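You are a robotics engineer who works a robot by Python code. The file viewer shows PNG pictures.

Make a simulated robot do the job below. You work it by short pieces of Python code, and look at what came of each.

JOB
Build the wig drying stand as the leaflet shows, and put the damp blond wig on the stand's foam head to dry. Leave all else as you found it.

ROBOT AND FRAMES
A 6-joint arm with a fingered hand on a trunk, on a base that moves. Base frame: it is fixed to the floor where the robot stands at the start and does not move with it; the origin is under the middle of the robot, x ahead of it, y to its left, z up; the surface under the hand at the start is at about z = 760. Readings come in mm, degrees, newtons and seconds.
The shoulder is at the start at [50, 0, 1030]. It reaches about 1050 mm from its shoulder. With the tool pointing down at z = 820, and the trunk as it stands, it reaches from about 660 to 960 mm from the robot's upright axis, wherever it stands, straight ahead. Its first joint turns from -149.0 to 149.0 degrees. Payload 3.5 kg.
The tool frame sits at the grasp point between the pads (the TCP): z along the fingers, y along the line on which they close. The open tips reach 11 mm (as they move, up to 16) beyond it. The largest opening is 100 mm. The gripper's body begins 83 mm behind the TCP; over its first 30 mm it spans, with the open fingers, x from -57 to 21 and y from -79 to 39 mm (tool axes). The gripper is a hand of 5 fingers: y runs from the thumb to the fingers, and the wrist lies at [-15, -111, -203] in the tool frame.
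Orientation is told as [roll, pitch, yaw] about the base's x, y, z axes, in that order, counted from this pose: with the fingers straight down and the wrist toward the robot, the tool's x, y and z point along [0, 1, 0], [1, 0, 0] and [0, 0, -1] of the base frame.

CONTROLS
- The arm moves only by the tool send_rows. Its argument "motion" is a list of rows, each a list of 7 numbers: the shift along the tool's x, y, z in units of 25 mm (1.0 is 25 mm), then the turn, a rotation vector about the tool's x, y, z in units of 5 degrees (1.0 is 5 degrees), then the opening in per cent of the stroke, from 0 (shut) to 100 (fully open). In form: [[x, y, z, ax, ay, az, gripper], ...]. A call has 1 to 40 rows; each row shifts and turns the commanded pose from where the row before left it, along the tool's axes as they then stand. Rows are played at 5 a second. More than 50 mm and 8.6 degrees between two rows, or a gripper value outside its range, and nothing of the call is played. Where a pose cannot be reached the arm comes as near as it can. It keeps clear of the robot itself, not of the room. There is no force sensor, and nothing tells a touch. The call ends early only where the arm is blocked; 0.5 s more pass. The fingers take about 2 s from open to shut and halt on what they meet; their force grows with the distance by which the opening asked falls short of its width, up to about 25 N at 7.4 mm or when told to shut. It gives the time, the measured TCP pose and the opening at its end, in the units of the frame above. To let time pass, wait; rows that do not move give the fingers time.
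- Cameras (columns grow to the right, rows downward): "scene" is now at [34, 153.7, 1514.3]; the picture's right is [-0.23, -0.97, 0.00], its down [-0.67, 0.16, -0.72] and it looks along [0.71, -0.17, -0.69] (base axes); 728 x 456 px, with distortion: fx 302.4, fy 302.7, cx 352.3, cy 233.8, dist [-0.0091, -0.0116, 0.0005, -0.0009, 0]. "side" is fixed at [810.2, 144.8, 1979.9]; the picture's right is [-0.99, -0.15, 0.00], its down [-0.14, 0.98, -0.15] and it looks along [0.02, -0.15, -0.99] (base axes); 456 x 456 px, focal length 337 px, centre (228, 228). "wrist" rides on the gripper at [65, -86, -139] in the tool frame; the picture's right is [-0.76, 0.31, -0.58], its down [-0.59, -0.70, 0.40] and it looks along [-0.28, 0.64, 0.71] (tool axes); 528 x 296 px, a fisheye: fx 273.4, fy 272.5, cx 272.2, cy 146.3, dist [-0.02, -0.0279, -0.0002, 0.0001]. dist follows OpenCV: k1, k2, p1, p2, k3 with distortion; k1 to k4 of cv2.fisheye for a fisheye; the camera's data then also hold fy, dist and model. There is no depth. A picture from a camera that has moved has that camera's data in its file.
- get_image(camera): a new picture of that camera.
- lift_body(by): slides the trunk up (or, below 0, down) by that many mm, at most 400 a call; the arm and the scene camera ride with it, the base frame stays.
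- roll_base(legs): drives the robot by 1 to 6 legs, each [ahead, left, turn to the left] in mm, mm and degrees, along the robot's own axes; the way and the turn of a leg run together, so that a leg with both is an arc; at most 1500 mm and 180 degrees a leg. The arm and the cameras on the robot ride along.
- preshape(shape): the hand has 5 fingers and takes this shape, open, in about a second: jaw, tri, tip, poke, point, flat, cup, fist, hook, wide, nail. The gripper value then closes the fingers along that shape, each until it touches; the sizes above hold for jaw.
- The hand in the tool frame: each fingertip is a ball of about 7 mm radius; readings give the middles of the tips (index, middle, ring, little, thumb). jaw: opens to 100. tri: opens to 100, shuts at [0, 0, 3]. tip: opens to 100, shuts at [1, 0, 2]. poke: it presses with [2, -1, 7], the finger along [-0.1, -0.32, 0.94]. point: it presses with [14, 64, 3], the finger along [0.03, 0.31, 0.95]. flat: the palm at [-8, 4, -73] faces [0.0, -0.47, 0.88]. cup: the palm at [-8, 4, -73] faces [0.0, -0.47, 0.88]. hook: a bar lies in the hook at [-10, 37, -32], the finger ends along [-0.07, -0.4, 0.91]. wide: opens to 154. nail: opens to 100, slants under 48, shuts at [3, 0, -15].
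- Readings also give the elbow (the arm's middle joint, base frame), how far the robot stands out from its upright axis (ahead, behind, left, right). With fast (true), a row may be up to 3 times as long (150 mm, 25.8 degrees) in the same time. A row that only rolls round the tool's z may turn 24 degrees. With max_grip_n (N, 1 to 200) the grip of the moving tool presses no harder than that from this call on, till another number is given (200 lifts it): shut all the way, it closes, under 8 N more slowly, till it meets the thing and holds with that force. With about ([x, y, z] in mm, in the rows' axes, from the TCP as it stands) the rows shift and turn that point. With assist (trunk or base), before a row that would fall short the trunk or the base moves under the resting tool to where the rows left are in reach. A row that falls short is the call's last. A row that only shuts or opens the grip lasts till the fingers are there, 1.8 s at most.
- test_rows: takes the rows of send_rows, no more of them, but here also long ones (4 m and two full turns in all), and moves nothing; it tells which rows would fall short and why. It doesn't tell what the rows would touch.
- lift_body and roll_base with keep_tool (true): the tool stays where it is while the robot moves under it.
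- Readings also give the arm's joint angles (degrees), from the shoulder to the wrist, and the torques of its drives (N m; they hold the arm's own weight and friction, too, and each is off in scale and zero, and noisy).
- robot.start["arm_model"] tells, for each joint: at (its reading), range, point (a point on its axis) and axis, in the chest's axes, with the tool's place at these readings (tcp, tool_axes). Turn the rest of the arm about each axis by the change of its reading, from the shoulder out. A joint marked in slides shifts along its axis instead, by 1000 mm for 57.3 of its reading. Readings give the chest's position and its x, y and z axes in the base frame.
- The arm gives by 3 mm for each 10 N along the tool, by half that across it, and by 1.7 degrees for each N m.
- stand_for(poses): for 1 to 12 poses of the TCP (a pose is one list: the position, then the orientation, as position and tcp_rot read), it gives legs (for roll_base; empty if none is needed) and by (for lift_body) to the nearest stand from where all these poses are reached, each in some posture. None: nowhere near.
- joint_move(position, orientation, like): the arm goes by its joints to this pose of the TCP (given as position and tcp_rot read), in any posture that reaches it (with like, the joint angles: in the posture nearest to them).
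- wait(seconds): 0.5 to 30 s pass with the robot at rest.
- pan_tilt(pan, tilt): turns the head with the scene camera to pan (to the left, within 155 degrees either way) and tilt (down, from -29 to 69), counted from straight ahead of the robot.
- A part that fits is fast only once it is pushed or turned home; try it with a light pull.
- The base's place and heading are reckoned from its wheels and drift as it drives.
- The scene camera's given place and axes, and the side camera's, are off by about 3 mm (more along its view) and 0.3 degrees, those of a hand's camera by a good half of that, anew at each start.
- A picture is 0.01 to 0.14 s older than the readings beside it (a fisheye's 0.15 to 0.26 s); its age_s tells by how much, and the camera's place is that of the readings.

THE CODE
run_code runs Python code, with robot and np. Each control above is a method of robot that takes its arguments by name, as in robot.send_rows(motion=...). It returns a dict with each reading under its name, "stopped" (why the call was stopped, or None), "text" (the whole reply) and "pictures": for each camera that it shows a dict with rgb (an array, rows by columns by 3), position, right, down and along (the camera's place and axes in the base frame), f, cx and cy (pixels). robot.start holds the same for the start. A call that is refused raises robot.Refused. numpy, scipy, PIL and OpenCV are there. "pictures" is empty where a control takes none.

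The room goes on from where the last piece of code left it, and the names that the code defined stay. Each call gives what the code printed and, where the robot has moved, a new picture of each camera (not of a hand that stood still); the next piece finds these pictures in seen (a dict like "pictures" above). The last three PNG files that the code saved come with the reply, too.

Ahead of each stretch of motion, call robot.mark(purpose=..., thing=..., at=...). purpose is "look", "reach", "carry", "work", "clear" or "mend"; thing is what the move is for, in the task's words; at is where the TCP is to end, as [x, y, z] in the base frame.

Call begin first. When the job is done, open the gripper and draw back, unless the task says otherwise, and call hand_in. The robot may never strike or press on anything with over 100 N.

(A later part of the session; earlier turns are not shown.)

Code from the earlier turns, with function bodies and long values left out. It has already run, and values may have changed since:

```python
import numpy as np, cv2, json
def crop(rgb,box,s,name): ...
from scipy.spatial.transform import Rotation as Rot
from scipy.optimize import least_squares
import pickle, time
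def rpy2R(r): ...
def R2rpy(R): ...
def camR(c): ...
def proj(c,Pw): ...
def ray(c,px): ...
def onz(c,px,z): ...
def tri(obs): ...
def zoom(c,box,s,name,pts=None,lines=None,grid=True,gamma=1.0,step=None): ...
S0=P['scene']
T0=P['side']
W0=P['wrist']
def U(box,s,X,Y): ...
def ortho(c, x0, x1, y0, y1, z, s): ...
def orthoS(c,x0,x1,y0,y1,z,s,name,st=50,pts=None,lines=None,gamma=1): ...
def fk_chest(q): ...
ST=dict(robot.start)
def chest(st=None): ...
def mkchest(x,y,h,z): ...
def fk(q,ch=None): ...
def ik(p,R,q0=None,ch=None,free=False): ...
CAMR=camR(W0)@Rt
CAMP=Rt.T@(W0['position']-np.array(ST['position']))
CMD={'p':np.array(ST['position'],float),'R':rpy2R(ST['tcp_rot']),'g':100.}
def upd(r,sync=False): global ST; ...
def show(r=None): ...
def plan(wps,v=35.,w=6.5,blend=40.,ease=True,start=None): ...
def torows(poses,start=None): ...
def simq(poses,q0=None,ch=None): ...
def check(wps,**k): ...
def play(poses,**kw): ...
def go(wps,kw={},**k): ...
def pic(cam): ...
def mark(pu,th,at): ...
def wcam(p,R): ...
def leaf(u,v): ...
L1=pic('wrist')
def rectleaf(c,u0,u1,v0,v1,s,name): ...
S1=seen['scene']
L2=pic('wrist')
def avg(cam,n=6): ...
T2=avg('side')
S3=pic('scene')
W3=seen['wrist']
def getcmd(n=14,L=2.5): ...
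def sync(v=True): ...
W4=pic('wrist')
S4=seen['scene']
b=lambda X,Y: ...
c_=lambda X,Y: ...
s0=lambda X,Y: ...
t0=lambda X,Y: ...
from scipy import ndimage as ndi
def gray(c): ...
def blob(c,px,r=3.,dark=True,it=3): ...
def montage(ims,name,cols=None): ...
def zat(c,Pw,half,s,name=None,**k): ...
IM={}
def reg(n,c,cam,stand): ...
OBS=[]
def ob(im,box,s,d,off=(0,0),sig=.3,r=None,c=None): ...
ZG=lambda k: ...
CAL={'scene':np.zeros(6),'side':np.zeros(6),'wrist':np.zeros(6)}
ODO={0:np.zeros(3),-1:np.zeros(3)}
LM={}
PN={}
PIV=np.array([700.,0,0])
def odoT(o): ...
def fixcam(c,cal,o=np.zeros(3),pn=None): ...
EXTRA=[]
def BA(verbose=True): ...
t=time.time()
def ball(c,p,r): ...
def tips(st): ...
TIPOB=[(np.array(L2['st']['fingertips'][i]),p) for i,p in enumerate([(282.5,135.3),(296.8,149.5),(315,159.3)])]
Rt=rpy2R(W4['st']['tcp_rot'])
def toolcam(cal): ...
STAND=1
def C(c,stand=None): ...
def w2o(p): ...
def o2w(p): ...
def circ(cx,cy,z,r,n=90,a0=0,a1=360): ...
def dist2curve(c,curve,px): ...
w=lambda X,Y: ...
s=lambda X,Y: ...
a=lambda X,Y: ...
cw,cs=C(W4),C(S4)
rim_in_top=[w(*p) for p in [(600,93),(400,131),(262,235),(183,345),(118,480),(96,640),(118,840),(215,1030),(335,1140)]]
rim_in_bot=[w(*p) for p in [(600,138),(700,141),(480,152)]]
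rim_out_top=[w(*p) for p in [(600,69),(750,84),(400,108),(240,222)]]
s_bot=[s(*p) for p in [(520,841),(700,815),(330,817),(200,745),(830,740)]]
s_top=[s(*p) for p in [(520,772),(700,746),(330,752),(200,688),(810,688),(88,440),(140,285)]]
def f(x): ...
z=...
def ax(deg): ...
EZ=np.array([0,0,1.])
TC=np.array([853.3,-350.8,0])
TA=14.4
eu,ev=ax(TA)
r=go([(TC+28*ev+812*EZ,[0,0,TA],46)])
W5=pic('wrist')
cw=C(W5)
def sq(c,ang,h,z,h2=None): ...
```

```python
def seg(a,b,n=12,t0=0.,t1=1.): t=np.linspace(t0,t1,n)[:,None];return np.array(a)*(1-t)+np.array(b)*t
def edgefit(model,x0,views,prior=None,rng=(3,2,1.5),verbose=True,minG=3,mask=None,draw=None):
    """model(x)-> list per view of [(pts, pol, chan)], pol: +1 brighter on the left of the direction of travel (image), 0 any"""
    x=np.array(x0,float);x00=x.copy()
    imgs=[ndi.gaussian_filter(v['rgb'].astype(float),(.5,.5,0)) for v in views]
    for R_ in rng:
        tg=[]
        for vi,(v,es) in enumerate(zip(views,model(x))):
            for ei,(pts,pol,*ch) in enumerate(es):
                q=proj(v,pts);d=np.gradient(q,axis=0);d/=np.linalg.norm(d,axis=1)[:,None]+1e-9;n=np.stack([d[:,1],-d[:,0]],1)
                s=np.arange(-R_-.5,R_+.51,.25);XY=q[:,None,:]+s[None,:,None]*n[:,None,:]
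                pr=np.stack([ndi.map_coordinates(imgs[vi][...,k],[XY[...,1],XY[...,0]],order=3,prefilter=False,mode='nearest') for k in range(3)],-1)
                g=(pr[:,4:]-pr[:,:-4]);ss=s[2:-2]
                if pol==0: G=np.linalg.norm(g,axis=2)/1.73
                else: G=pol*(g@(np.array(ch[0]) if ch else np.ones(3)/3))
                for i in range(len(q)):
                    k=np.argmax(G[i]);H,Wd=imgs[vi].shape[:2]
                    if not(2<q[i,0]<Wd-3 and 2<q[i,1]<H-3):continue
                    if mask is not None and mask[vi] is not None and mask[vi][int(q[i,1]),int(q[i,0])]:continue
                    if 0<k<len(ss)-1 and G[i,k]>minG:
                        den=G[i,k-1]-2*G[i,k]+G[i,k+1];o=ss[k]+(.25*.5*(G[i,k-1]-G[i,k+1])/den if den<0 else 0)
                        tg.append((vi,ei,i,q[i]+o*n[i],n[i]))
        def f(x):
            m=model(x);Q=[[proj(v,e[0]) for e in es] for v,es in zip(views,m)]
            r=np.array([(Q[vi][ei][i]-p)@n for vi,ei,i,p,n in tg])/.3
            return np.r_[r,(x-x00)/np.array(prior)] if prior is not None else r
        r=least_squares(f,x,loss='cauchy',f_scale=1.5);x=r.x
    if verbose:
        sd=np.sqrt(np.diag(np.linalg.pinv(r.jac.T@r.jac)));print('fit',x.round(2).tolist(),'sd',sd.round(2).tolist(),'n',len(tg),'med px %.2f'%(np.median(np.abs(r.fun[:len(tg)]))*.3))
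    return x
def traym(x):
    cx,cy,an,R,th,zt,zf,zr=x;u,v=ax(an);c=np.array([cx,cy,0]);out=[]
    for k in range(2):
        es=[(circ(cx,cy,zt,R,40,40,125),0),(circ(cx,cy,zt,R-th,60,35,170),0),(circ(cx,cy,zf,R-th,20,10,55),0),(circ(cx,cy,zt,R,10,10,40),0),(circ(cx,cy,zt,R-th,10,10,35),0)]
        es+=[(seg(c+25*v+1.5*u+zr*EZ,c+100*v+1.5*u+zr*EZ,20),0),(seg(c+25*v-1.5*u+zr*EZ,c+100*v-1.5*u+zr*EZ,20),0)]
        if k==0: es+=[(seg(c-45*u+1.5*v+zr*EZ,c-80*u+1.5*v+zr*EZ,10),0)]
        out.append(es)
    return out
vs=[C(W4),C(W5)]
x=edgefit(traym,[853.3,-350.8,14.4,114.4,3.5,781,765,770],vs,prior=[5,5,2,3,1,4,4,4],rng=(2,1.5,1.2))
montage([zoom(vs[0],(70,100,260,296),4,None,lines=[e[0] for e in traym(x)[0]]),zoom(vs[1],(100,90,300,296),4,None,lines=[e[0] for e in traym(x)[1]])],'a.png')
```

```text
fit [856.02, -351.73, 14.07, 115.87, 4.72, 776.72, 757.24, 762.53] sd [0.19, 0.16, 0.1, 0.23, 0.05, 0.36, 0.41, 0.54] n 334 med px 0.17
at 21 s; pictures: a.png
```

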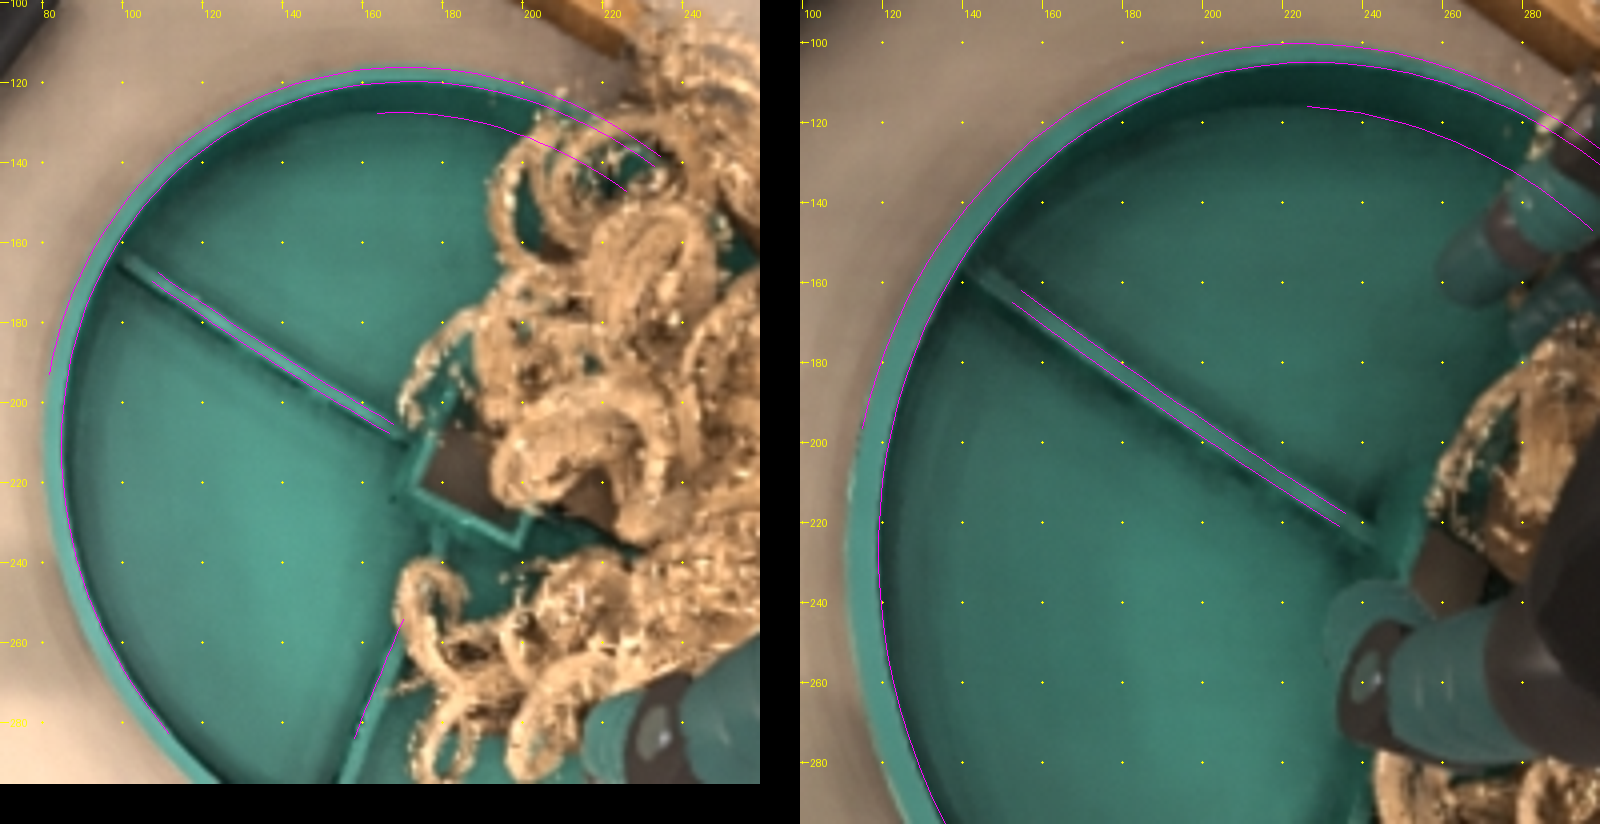

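```python
W5b=pic('wrist');print(W5b['position'],W5['position'],W5b['along'],W5['along'])
cw=fixcam(W5b,CAL['wrist'],ODO[1]);ks=[k for k in LM if k.startswith('s1')]+['kFR','cFR']
montage([zoom(cw,(255,0,335,90),9,None,pts=[LM[k] for k in ks]),zoom(cw,(55,0,135,90),9,None,pts=[LM[k] for k in ks])],'a.png')
```

```text
[ 747.5 -280.3  948.8] [ 747.5 -280.3  948.8] [ 0.7 -0.1 -0.7] [ 0.7 -0.1 -0.7]
at 21 s; pictures: a.png
```

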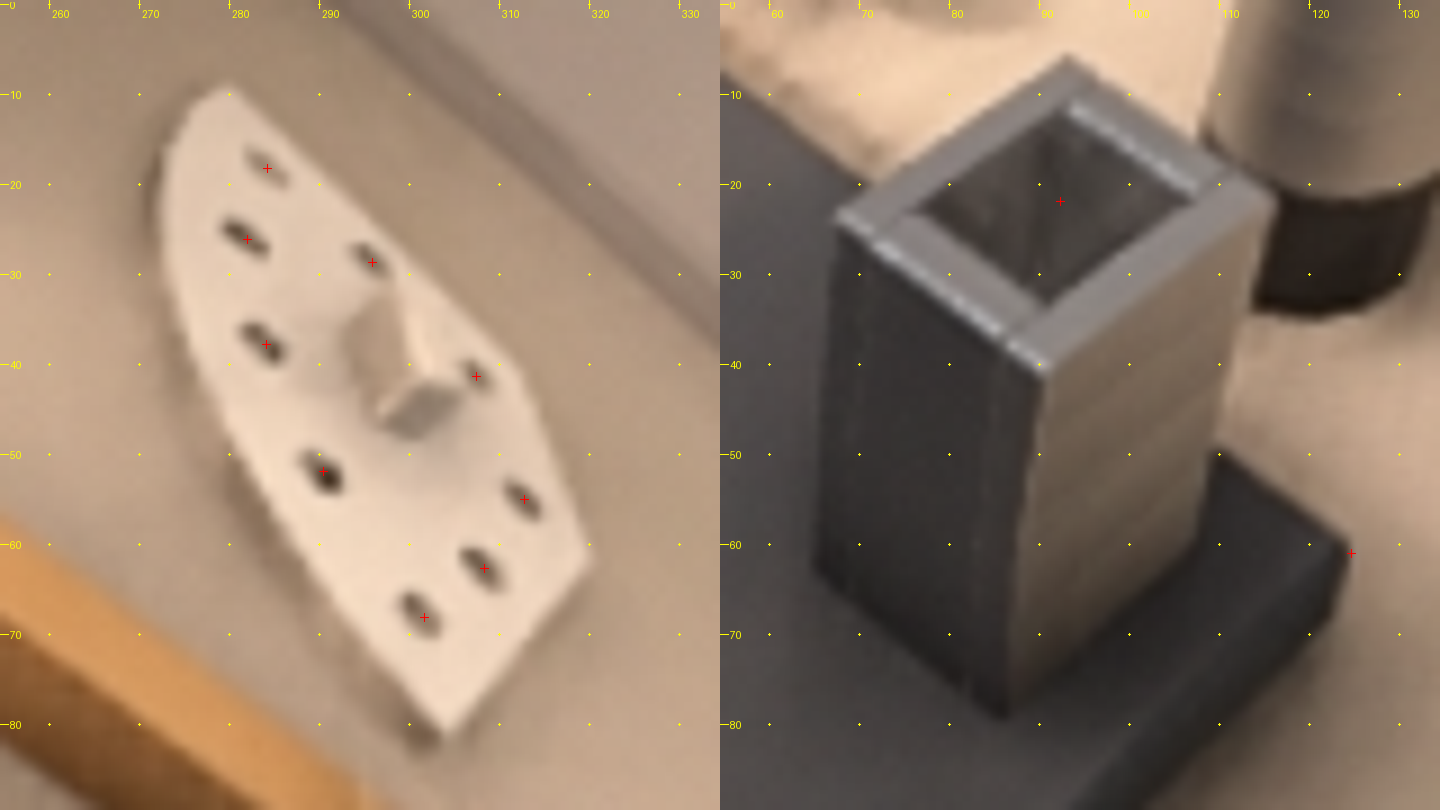

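```python
reg('W5',W5b,'wrist',1)
def autoob(n,ks,r=3.8,sig=.3,maxd=2):
    c,cam,s=IM[n];d=fixcam(c,CAL[cam],ODO[s])
    for k in ks:
        p=proj(d,LM[k])[0];q=np.array(blob(c,p,r))
        if np.linalg.norm(q-p)<maxd:OBS.append((n,k,q,sig))
autoob('W5',[k for k in LM if k.startswith('s1') and k!='s1i0'])
ob('W5',(55,0),9,dict(kFR=(1056,204),cFR=(1352,541)),off=(720,0))
BA()
def CB(n): c,cam,s=IM[n];return fixcam(c,CAL[cam],np.zeros(3),PN[n])
def traym3(x):
    cx,cy,an,R,th,zt,zf,zr,zb=x
    return traym(x[:8])+[[(circ(cx,cy,zb,R,30,120,215),0),(circ(cx,cy,zf,R-th,15,25,70),0),(circ(cx,cy,zt,R-th,15,25,70),0)]]
vs=[CB('W4'),CB('W5'),CB('S4')]
x=edgefit(traym3,[853.3,-350.8,14.4,114.4,4,781,763,769,760],vs,prior=[5,5,2,3,1,4,4,4,4],rng=(2,1.5,1.2))
print(np.abs(W5['rgb'].astype(float)-W5b['rgb']).mean())
```

```text
L2 4 rms 0.10 [] [0.1, 0.06, 0.04, 0.01, -0.02, 0.02]
S0 15 rms 0.28 [('s1o3', [0.3, -0.8])] [-0.13, -0.11, -0.0, -0.02, -0.0, -0.03]
S1 11 rms 0.08 [] [-0.02, 0.05, 0.0, 0.02, 0.01, 0.01]
S3 3 rms 0.14 [] [0.02, 0.01, -0.02, 0.0, 0.0, 0.02]
S4 18 rms 0.24 [('cFR', [-0.3, -0.8])] [0.11, 0.05, 0.01, 0.01, -0.01, 0.02]
T 28 rms 0.13 [] [0.0, 0.0, -0.0, 0.0, 0.0, -0.0]
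W0 7 rms 0.04 [] [0.04, -0.02, -0.03, -0.0, -0.0, -0.01]
W3 3 rms 0.07 [] [0.22, -0.03, 0.23, -0.02, -0.06, 0.01]
W4 12 rms 0.13 [] [-0.37, 0.1, -0.27, 0.01, 0.08, -0.0]
W5 10 rms 0.16 [] [0.0, -0.13, 0.05, -0.02, 0.0, 0.0]
scene [0.06, 0.6, -0.27, 0.07, 0.22, 0.15] [1.67, 1.78, 1.81, 0.1, 0.1, 0.11]
side [-0.15, 0.32, 0.46, 0.02, -0.11, -0.21] [2.24, 2.22, 1.61, 0.11, 0.12, 0.08]
wrist [1.6, -0.96, 4.03, -0.08, -0.07, 0.06] [0.77, 0.71, 1.65, 0.12, 0.13, 0.12]
{1: [2.0, -2.55, -0.25]}
{'plate': np.float64(775.3), 'sock': np.float64(817.4), 'rail': np.float64(773.0), 'sec': np.float64(767.3)}
fit [852.67, -350.19, 14.37, 112.67, 4.59, 782.41, 763.24, 769.63, 761.31] sd [0.18, 0.14, 0.09, 0.21, 0.05, 0.34, 0.38, 0.51, 0.37] n 390 med px 0.17
11.033043697106198
at 21 s; pictures: none, as the robot has not moved
```

```python
def rest(t=.5):
    r=robot.wait(seconds=t);upd(r);show(r);return r
TC=np.array([852.7,-350.2,0]);TA=14.4;eu,ev=ax(TA);sync()
r=go([(TC+27*ev+782*EZ,[0,0,TA],44),(TC+4.5*ev+781*EZ,None,44)],v=14,blend=8)
rest();print(ST['fingertips'])
W6=pic('wrist');cw=C(W6)
zoom(cw,(200,120,340,270),6,'a.png',lines=[sq(TC,TA,15.5,782)]+[ball(cw,p,6.5) for p in tips(ST)[[0,1,4]]],gamma=.7)
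```

```text
cmd [ 846.4 -324.   811.7] [-0.1 -0.  14.6] shift [ 0.1 -0.3 -0.3] meas-cmd [ 1.   1.8 -0.5] [ 0.3 -0.3 -0.3]
t 22.9 stop None pos [ 851.2 -345.7  781.9] rot [0.4, -0.2, 14.2] w 43.6 | err [-0.4  0.1  0.9] [ 0.4 -0.1 -0.2] q [-3.2, 85.1, 0.0, 3.4, 8.9, -48.8, -14.3] base [163.8, -426.6, 0.4] chz 1028.0
t 23.4 stop None pos [ 851.2 -345.6  782. ] rot [0.2, -0.2, 14.3] w 43.6 | err [-0.4  0.2  1. ] [ 0.2 -0.1 -0.1] q [-3.2, 85.1, 0.0, 3.4, 8.8, -48.8, -14.2] base [163.8, -426.6, 0.4] chz 1028.0
[[9.3, 28.6, 3.8], [-8.8, 28.8, 3.7], [-24.3, -17.0, -41.2], [-33.6, -15.7, -48.6], [-0.3, -29.8, 3.5]]
at 23 s; pictures: scene, wrist, side, a.png
```

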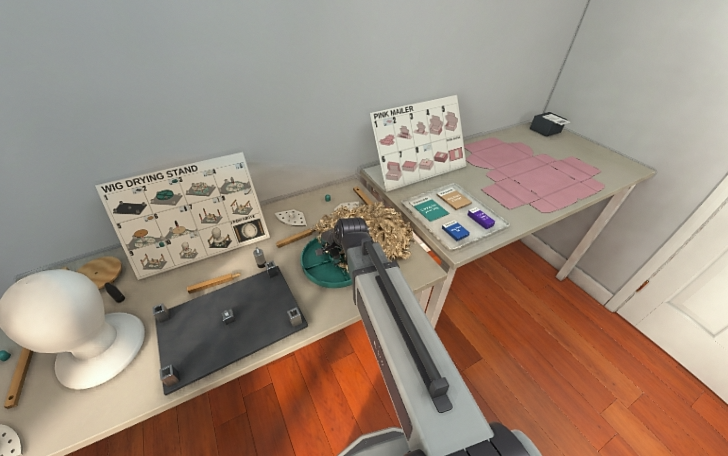

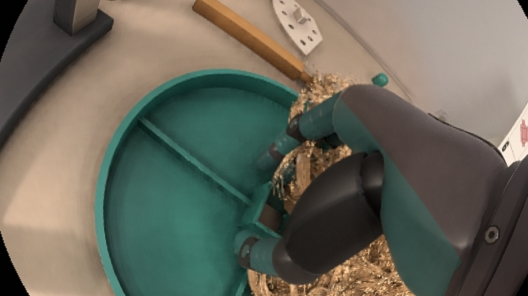

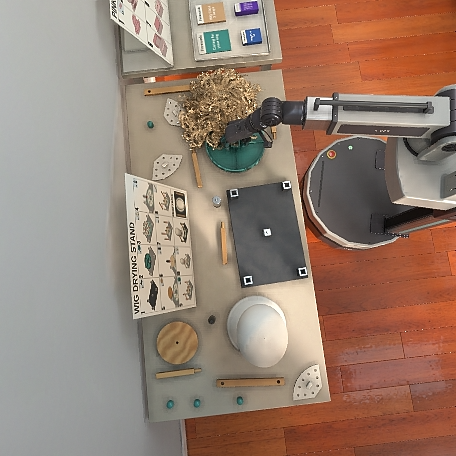

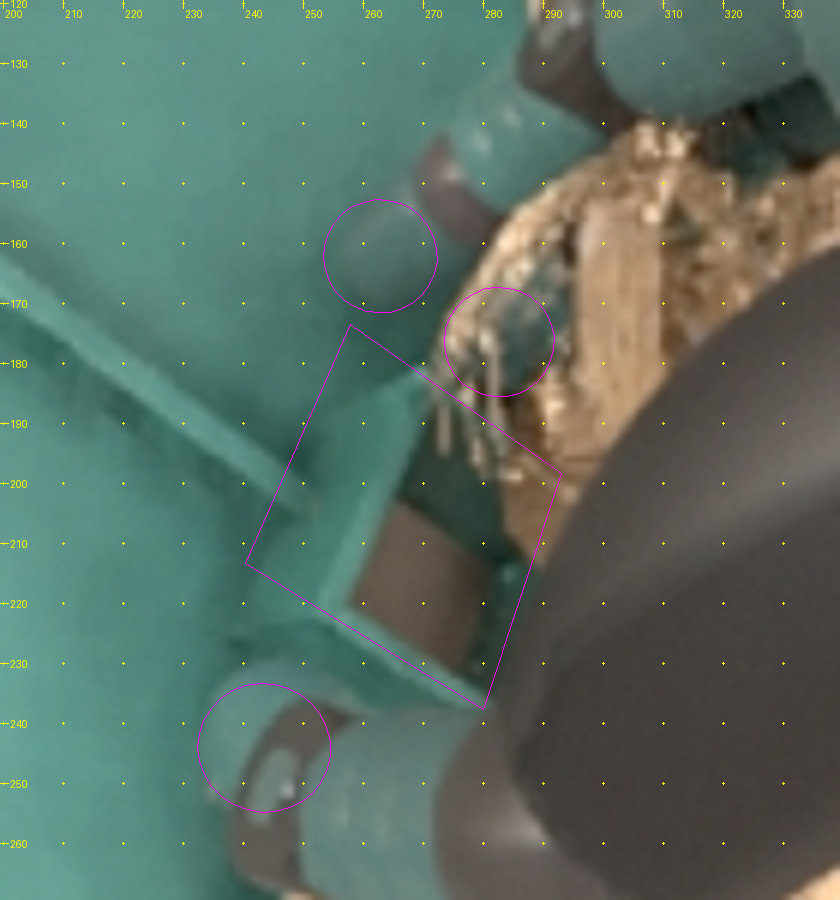

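```python
def traym1(x):
    cx,cy,an,zr,dz=x
    return [traym([cx,cy,an,112.7,4.6,782.4+dz,763.5+dz,zr])[1]+[(circ(cx,cy,782.4+dz,112.7,20,125,160),0)]]
c0=TC-10*ev
x=edgefit(traym1,[c0[0],c0[1],14.4,769.6,0],[cw],prior=[10,10,4,3,2],rng=(5,3,2,1.2))
c1=np.array([x[0],x[1],0]);print((c1-TC)@eu,(c1-TC)@ev)
montage([zoom(cw,(90,60,300,296),3.6,None,lines=[e[0] for e in traym1(x)[0]]),zoom(cw,(225,170,300,245),11,None,lines=[sq(c1,x[2],15.5,782),sq(c1,x[2],15.5,764)],gamma=.8)],'a.png')
zoom(cw,(225,170,300,245),12,'b.png',gamma=.8)
```

```text
fit [854.44, -360.12, 12.11, 765.5, 0.83] sd [0.08, 0.08, 0.14, 0.35, 0.14] n 162 med px 0.10
-0.7856251801418346 -10.038487106953225
at 23 s; pictures: a.png, b.png
```

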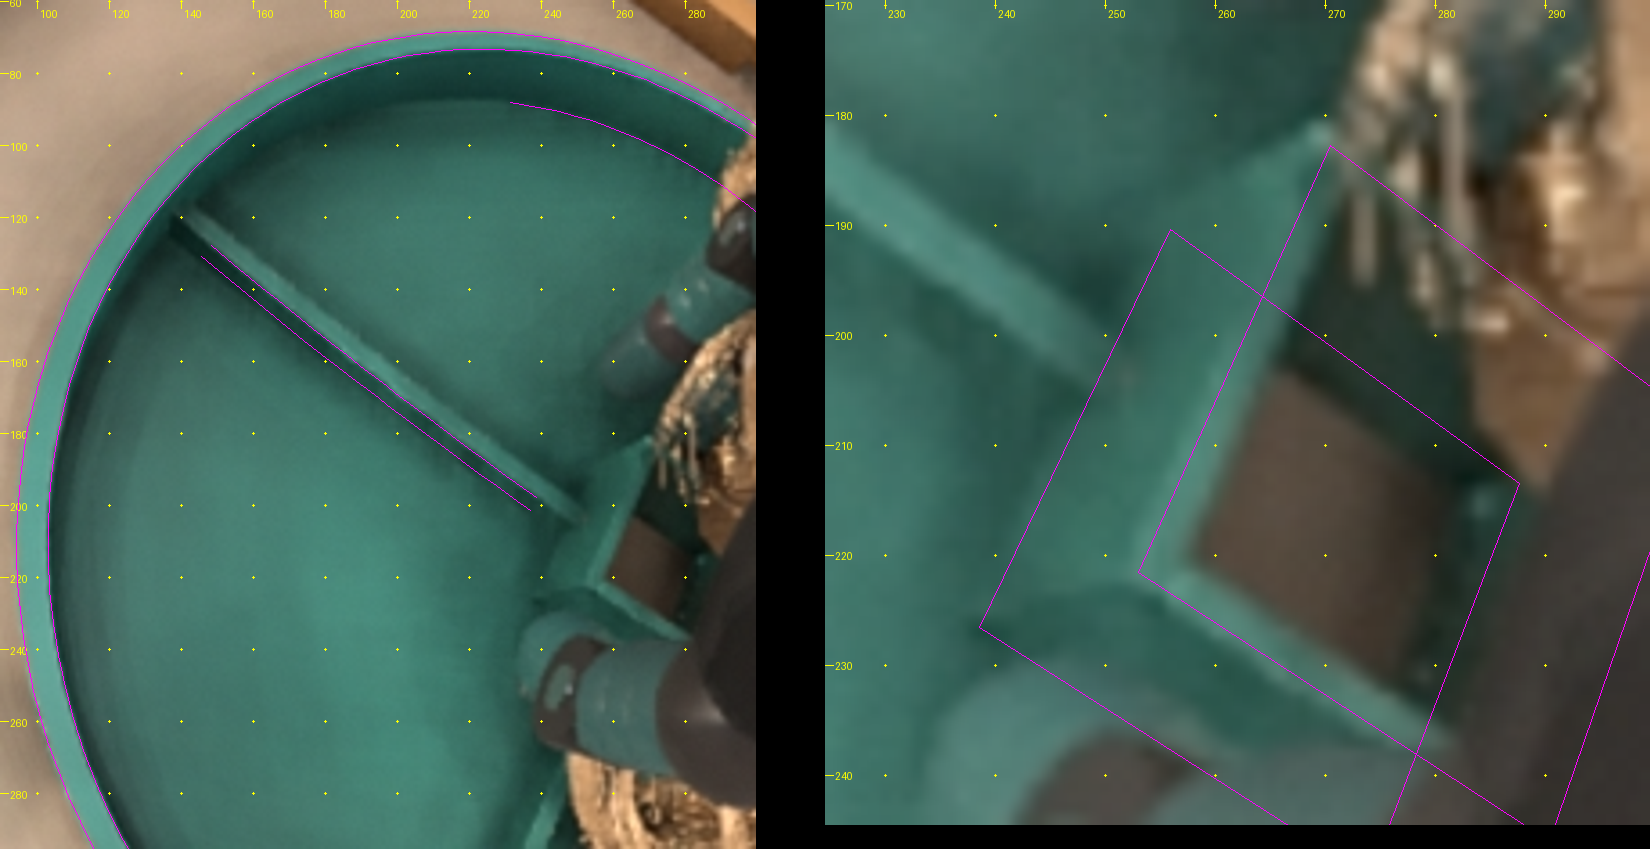

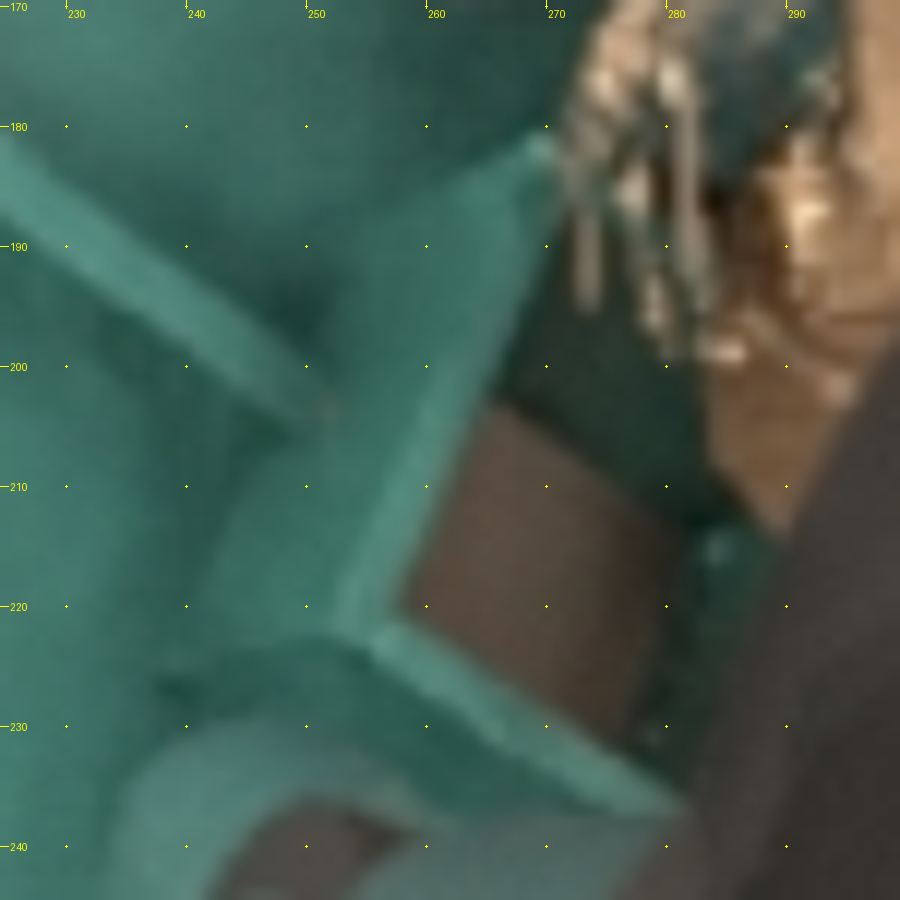

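```python
def traym1(x):
    cx,cy,an,zr,dz=x;u,v=ax(an);c=np.array([cx,cy,0]);zt=782.4+dz;zf=763.5+dz;R=112.7
    es=[(circ(cx,cy,zt,R,50,15,150),0),(circ(cx,cy,zt,R-4.6,60,15,165),0),(circ(cx,cy,zf,R-4.6,20,15,55),0)]
    es+=[(seg(c+25*v+1.5*u+zr*EZ,c+100*v+1.5*u+zr*EZ,20),-1),(seg(c+25*v-1.5*u+zr*EZ,c+100*v-1.5*u+zr*EZ,20),1)]
    es+=[(seg(c+13*v+13*u+zt*EZ,c+13*v-13*u+zt*EZ,10,.3,.9),0),(seg(c+13*v-13*u+zt*EZ,c-13*v-13*u+zt*EZ,10,.1,.7),0)]
    return [es]
for sg in (1,):
    x=edgefit(traym1,[854.4,-360.1,13.5,771,0.5],[cw],prior=[10,10,4,2,2],rng=(2.5,2,1.2))
zoom(cw,(90,60,300,296),4.5,'a.png',lines=[e[0] for e in traym1(x)[0]])
```

```text
fit [854.45, -360.07, 12.11, 765.44, 0.75] sd [0.1, 0.09, 0.14, 0.36, 0.16] n 145 med px 0.12
at 23 s; pictures: a.png
```

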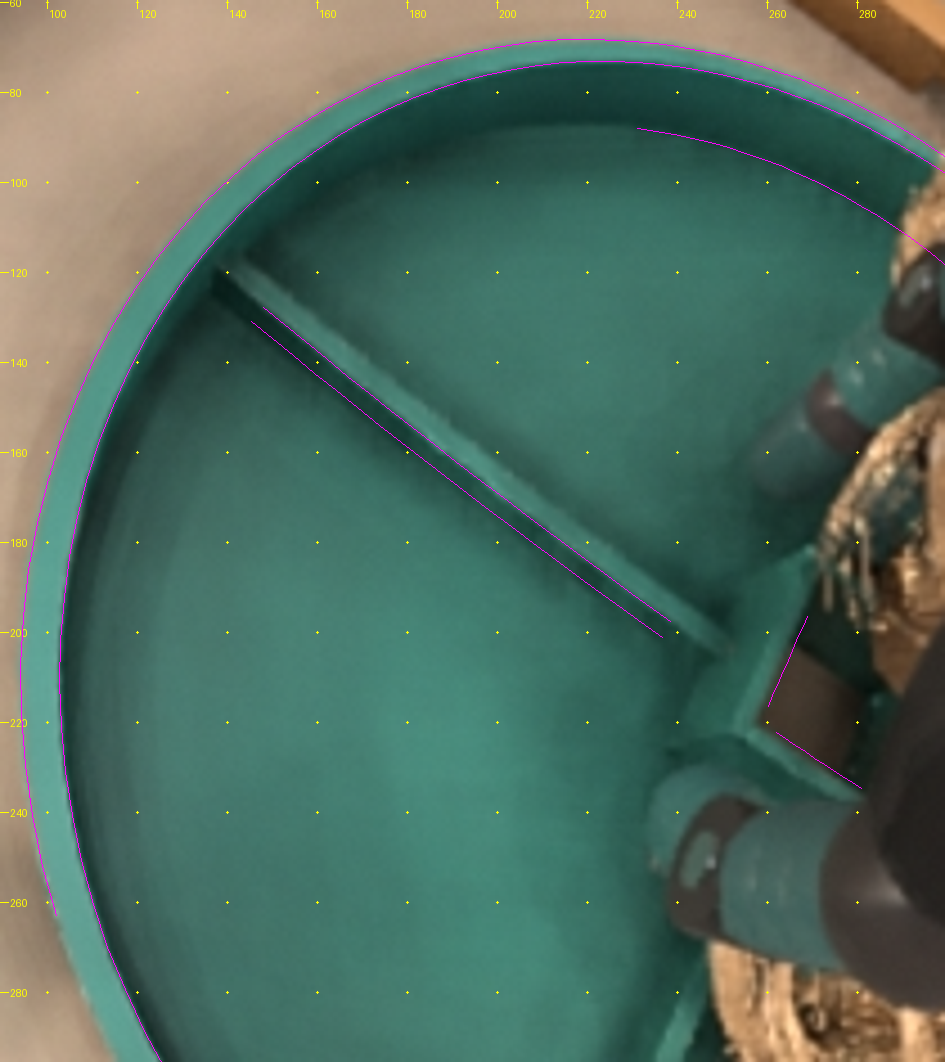

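```python
TC=np.array([854.4,-360.1,0]);TA=12.3;eu,ev=ax(TA)
mark('reach','drip tray',TC+1.5*ev+782.6*EZ)
r=go([(TC+13*ev+785*EZ,[0,0,13.5],44),(TC+3*ev+785*EZ,[0,0,TA],44),(TC+1.5*ev+782.6*EZ,None,42)],v=6,blend=2,ease=False)
def grip(g,n=None,**kw):
    if n is not None:kw['max_grip_n']=n
    r=robot.send_rows(motion=[[0,0,0,0,0,0,g]],**kw);CMD['g']=g;upd(r);show(r);print('tips',r['fingertips']);return r
grip(0,200);time.sleep(.6)
W7=pic('wrist');cw=C(W7)
zoom(cw,(200,120,340,270),6,'a.png',lines=[sq(TC,TA,16,782.4)]+[ball(cw,p,6.5) for p in tips(ST)[[0,1,4]]],gamma=.7)
```

```text
t 24.5 stop None pos [ 854.1 -358.3  783.6] rot [0.3, -0.4, 12.2] w 42.9 | err [0.  0.3 1. ] [ 0.4 -0.3 -0.1] q [-2.3, 85.2, 0.0, 3.4, 7.9, -48.6, -12.7] base [163.8, -426.6, 0.4] chz 1028.0
t 25.6 stop None pos [ 854.4 -358.4  783.7] rot [0.3, -0.3, 12.2] w 27.5 | err [0.3 0.2 1.1] [ 0.4 -0.2 -0.1] q [-2.3, 85.3, 0.0, 3.4, 7.9, -48.8, -12.7] base [163.8, -426.6, 0.4] chz 1028.0
tips [[9.3, 19.9, 3.8], [-8.8, 20.7, 3.5], [-23.4, -17.1, -41.6], [-33.3, -16.1, -49.0], [0.3, -23.4, 2.8]]
at 26 s; pictures: scene, wrist, side, a.png
```

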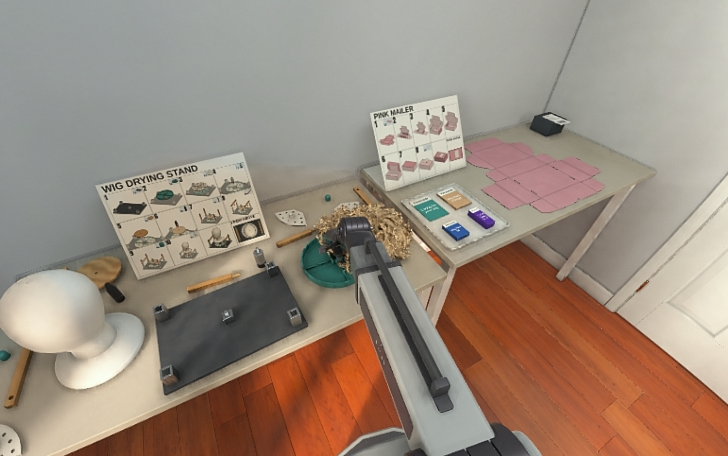

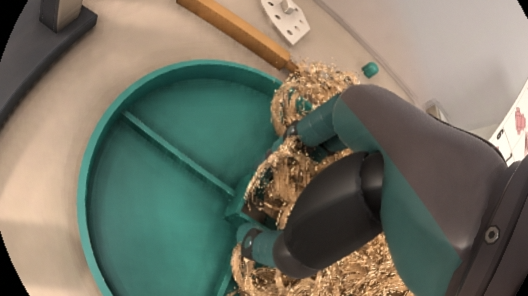

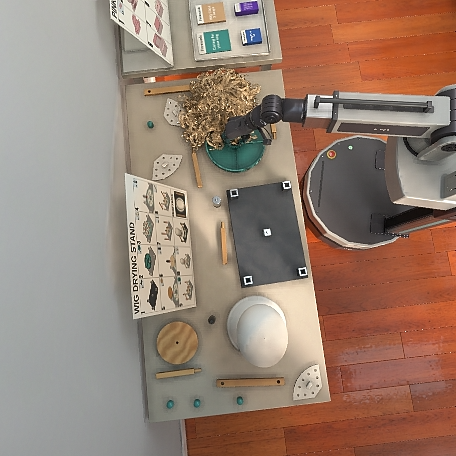

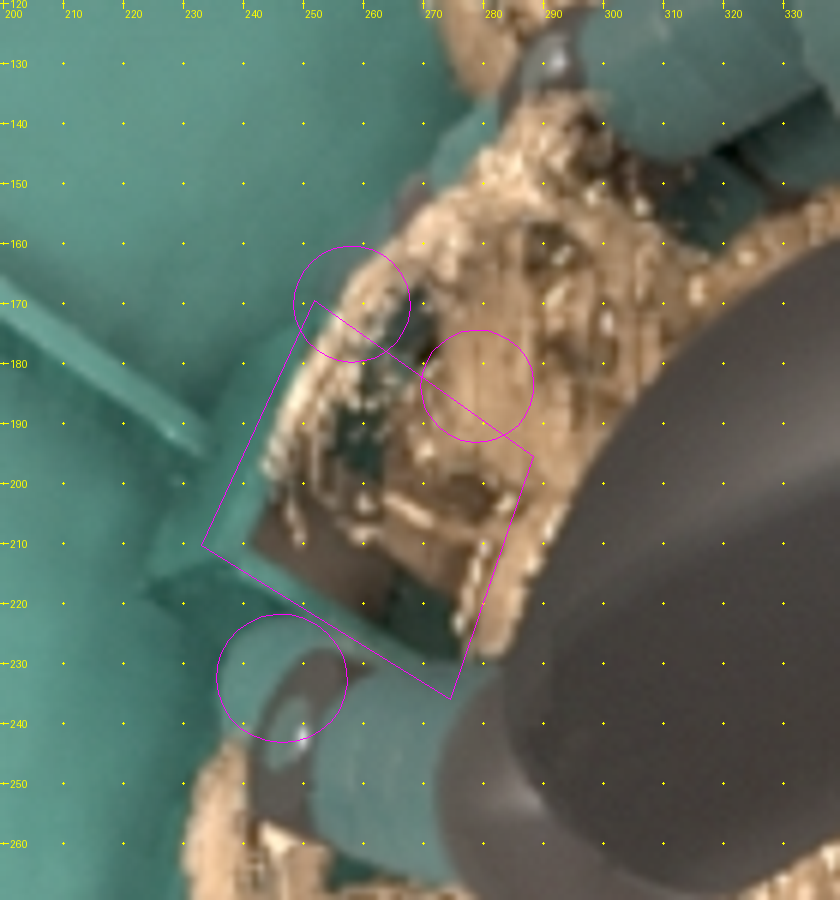

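```python
T7=seen['side']
mark('carry','drip tray',[698,-40,800])
p=CMD['p'].copy()
r=go([(p+20*EZ,None,0),(p+38*EZ+52*ev-12*eu,None,0)],v=12,blend=12);time.sleep(.8);print(r['fingertips'])
T8=pic('side');W8=pic('wrist')
montage([zoom(T7,(160,60,290,200),5,None),zoom(T8,(160,60,290,200),5,None)],'a.png');zoom(W8,(150,60,400,296),4,'b.png')
```

```text
t 27.6 stop None pos [ 831.2 -309.   820.8] rot [0.3, -0.4, 12.2] w 18.2 | err [-0.1  1.4  0.2] [ 0.4 -0.3 -0.1] q [-7.8, 89.3, 0.0, 2.2, 3.4, -52.2, -5.1] base [163.8, -426.6, 0.4] chz 1028.0
[[7.5, 17.0, 3.6], [-5.7, 18.0, 3.6], [-22.6, -19.7, -53.8], [-32.3, -18.3, -62.5], [-1.3, -23.6, 3.1]]
at 28 s; pictures: scene, wrist, side, a.png, b.png
```

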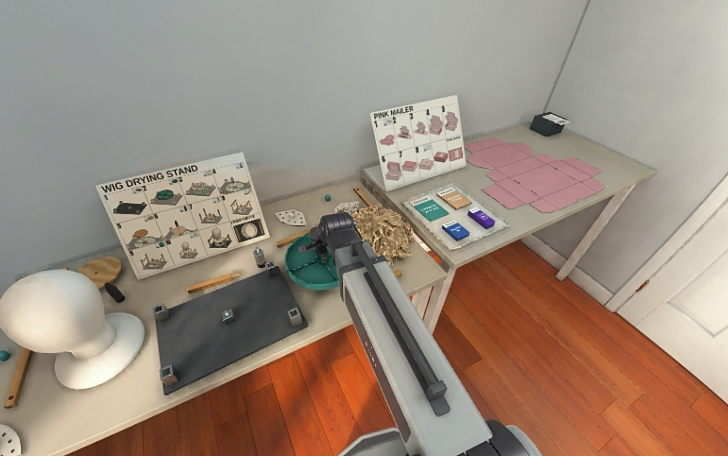

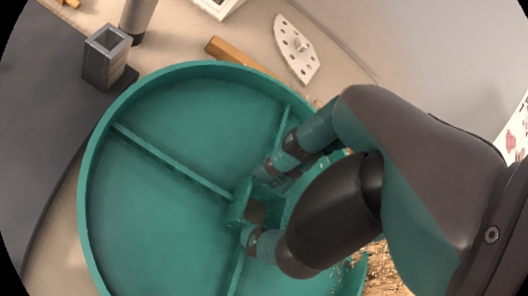

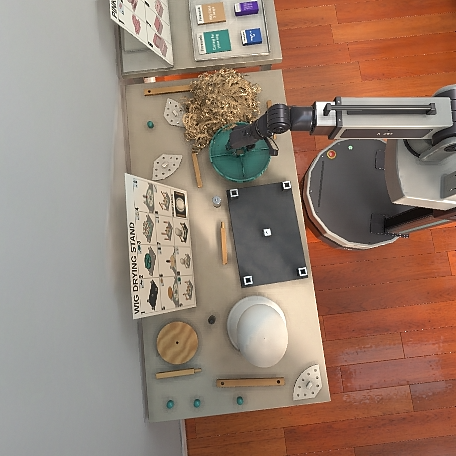

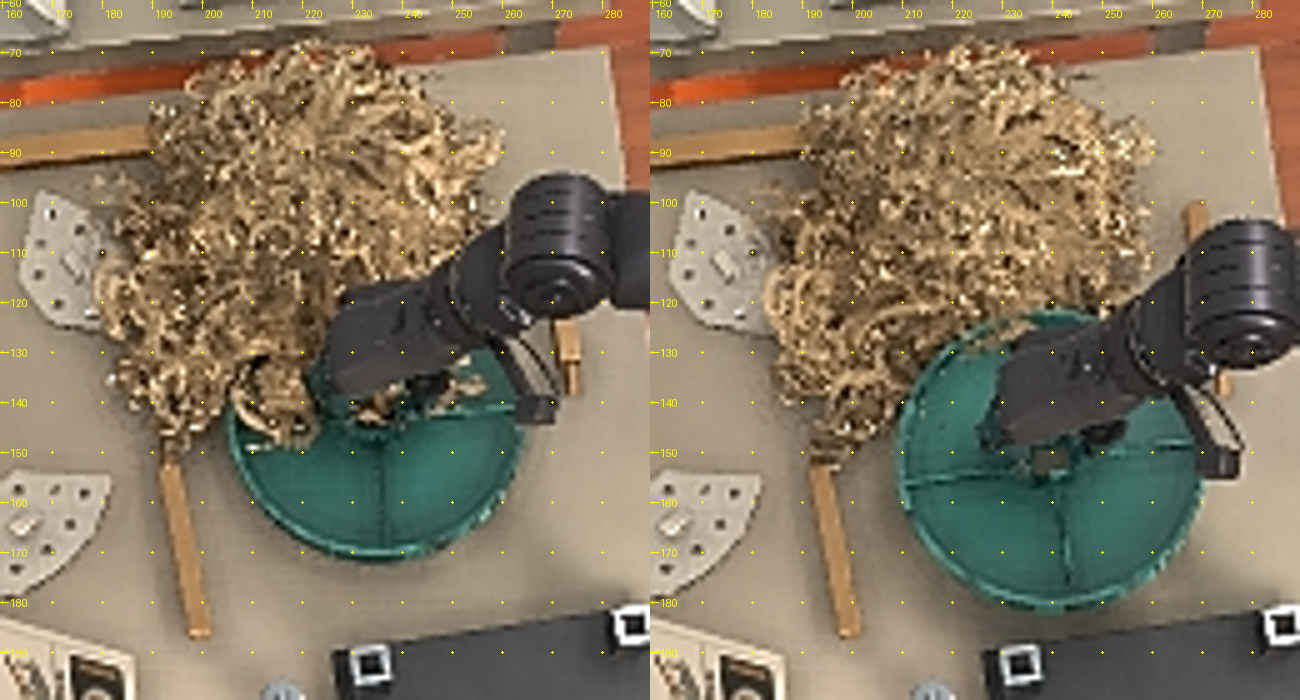

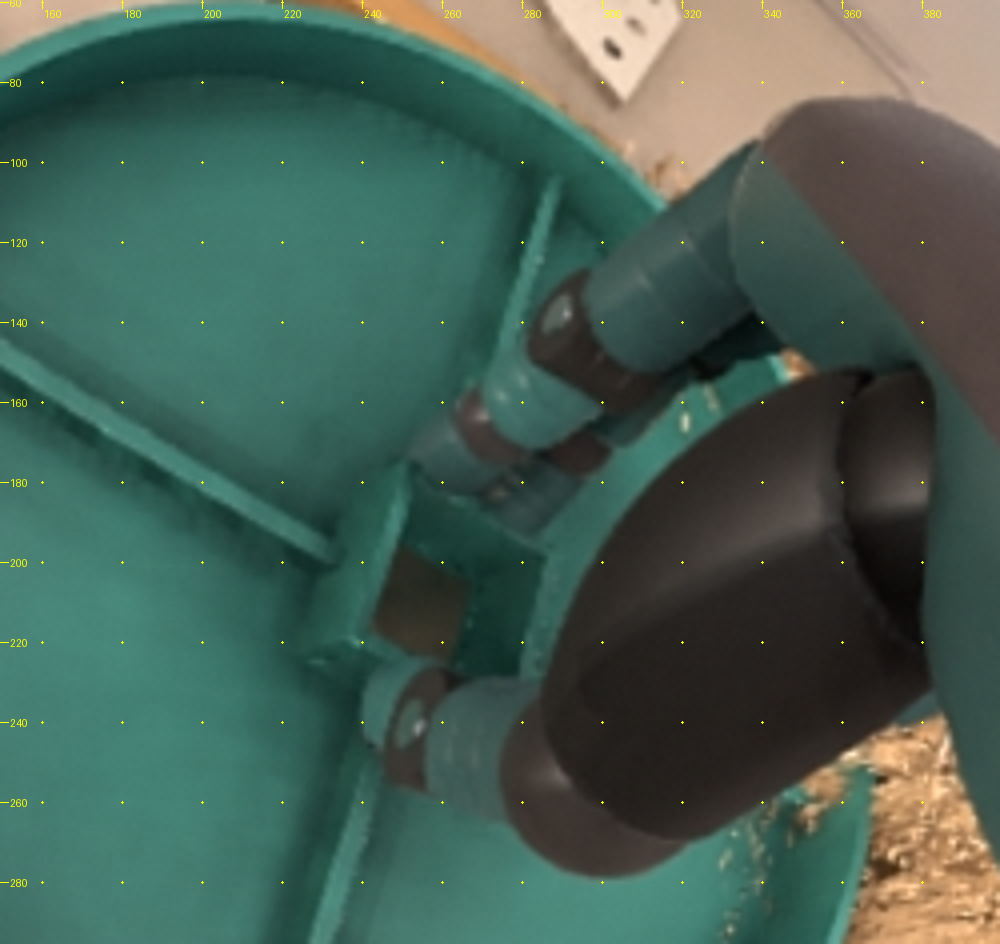

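```python
def pose(x): return np.array(x[:3]),Rot.from_euler('xyz',x[3:6],degrees=True).as_matrix()
def tf(x,pts): p,R=pose(x);return p+np.atleast_2d(pts)@R.T
def toolpose(c):
    """TCP pose implied by a wrist picture (raw data)"""
    R=camR(c).T@CAMR;return np.array(c['position'])-R@CAMP,R
# refine the camera mount from resting readings
def mount(c):
    R=rpy2R(c['st']['tcp_rot']);return R.T@(c['position']-np.array(c['st']['position'])),camR(c)@R
for c_ in (W0,L1,L2,W4,W6,W7):
    m=mount(c_);print(m[0],np.degrees(Rot.from_matrix(m[1]@CAMR.T).as_rotvec()).round(2))
def pnp(c,x0,pts,px,curves=(),prior=None):
    def f(x):
        r=[(proj(c,tf(x,pts))-np.array(px)).ravel()] if len(pts) else []
        for cv,pp in curves:r.append(dist2curve(c,tf(x,cv),[np.array(p) for p in pp]))
        if prior is not None:r.append((x-np.array(x0))/np.array(prior)*.5)
        return np.concatenate(r)
    r=least_squares(f,x0);print('pnp',r.x.round(2).tolist(),'rms %.2f'%np.sqrt((r.fun**2).mean()));return r.x
cw=C(W8);z=lambda X,Y:U((150,60),4,X,Y)
ZT,ZF,ZR=21.6,2.7,10.5
x=pnp(cw,[831,-311,800,0,0,15],[[108,0,ZR],[0,15.5,ZR],[-15.5,15.5,ZT],[15.5,15.5,ZT],[15.5,-15.5,ZT]],[z(555,180),z(333,553),z(356,645),z(408,463),z(556,549)],
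  curves=[(circ(0,0,ZT,112.7),[(210,60),(78,200),(97,100+12),z(868,790),z(780,358)][:2]+[z(868,790),z(780,358)]),(seg([0,20,ZR],[0,108,ZR]),[z(5,352)]),(seg([-20,0,ZR],[-108,0,ZR]),[z(322,935)])])
def trayE(x):
    E=[(circ(0,0,ZT,112.7,50,10,150),0),(circ(0,0,ZT,108.1,60,10,150),0),(circ(0,0,ZF,108.1,20,10,55),0),(circ(0,0,ZT,112.7,8,-95,-80),0)]
    E+=[(seg([1.5,22,ZR],[1.5,100,ZR],20),1),(seg([-1.5,22,ZR],[-1.5,100,ZR],20),-1),(seg([60,1.5,ZR],[100,1.5,ZR],10),-1),(seg([60,-1.5,ZR],[100,-1.5,ZR],10),1),(seg([-38,1.5,ZR],[-55,1.5,ZR],8),1),(seg([-38,-1.5,ZR],[-55,-1.5,ZR],8),-1)]
    return [[(tf(x,e[0]),-e[1]*-1) for e in E]]
x=edgefit(trayE,x,[cw],prior=[5,5,5,4,4,4],rng=(3,2,1.2))
zoom(cw,(70,50,380,296),4,'a.png',lines=[e[0] for e in trayE(x)[0]]+[tf(x,sq([0,0],0,15.5,ZT))])
```

```text
Traceback (most recent call last):
  File "code27", line 11, in <module>
    m=mount(c_);print(m[0],np.degrees(Rot.from_matrix(m[1]@CAMR.T).as_rotvec()).round(2))
  File "code27", line 9, in mount
    R=rpy2R(c['st']['tcp_rot']);return R.T@(c['position']-np.array(c['st']['position'])),camR(c)@R
            ~^^^^^^
KeyError: 'st'
at 28 s; pictures: none, as the robot has not moved
```

```python
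for c_ in (L1,L2,W4,W6,W7):
    m=mount(c_);print(m[0],np.degrees(Rot.from_matrix(m[1]@CAMR.T).as_rotvec()).round(2))
def pnp(c,x0,pts,px,curves=(),prior=None):
    def f(x):
        r=[(proj(c,tf(x,pts))-np.array(px)).ravel()] if len(pts) else []
        for cv,pp in curves:r.append(dist2curve(c,tf(x,cv),[np.array(p) for p in pp]))
        if prior is not None:r.append((x-np.array(x0))/np.array(prior)*.5)
        return np.concatenate(r)
    r=least_squares(f,x0);print('pnp',r.x.round(2).tolist(),'rms %.2f'%np.sqrt((r.fun**2).mean()));return r.x
cw=C(W8);z=lambda X,Y:U((150,60),4,X,Y)
ZT,ZF,ZR=21.6,2.7,10.5
x=pnp(cw,[831,-311,800,0,0,15],[[108,0,ZR],[0,15.5,ZR],[-15.5,15.5,ZT],[15.5,15.5,ZT],[15.5,-15.5,ZT]],[z(555,180),z(333,553),z(356,645),z(408,463),z(556,549)],
  curves=[(circ(0,0,ZT,112.7),[(210,60),(78,200),z(868,790),z(780,358)]),(seg([0,20,ZR],[0,108,ZR]),[z(5,352)]),(seg([-20,0,ZR],[-108,0,ZR]),[z(322,935)])])
def trayE(x):
    E=[(circ(0,0,ZT,112.7,50,10,150),0),(circ(0,0,ZT,108.1,60,10,150),0),(circ(0,0,ZF,108.1,20,10,55),0),(circ(0,0,ZT,112.7,8,-95,-80),0)]
    E+=[(seg([1.5,22,ZR],[1.5,100,ZR],20),1),(seg([-1.5,22,ZR],[-1.5,100,ZR],20),-1),(seg([60,1.5,ZR],[100,1.5,ZR],10),-1),(seg([60,-1.5,ZR],[100,-1.5,ZR],10),1),(seg([-38,1.5,ZR],[-55,1.5,ZR],8),1),(seg([-38,-1.5,ZR],[-55,-1.5,ZR],8),-1)]
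    return [[(tf(x,e[0]),e[1]) for e in E]]
x=edgefit(trayE,x,[cw],prior=[5,5,5,4,4,4],rng=(3,2,1.2))
zoom(cw,(70,50,380,296),4,'a.png',lines=[e[0] for e in trayE(x)[0]]+[tf(x,sq([0,0],0,15.5,ZT))])
```

```text
[  66.1  -85.6 -139.7] [ 0.1  0.1 -0.1]
[  64.9  -84.9 -138.4] [0.  0.1 0. ]
[  66.7  -85.8 -138. ] [-0.   0.1 -0.1]
[  66.1  -85.7 -138.9] [ 0.1  0.  -0.1]
[  65.4  -86.4 -138.7] [0.2 0.  0. ]
pnp [831.79, -312.63, 795.93, 1.46, -1.1, 17.67] rms 1.37
fit [831.12, -312.5, 797.38, 1.32, -0.86, 17.38] sd [0.08, 0.05, 0.09, 0.1, 0.05, 0.05] n 177 med px 0.14
at 28 s; pictures: a.png
```

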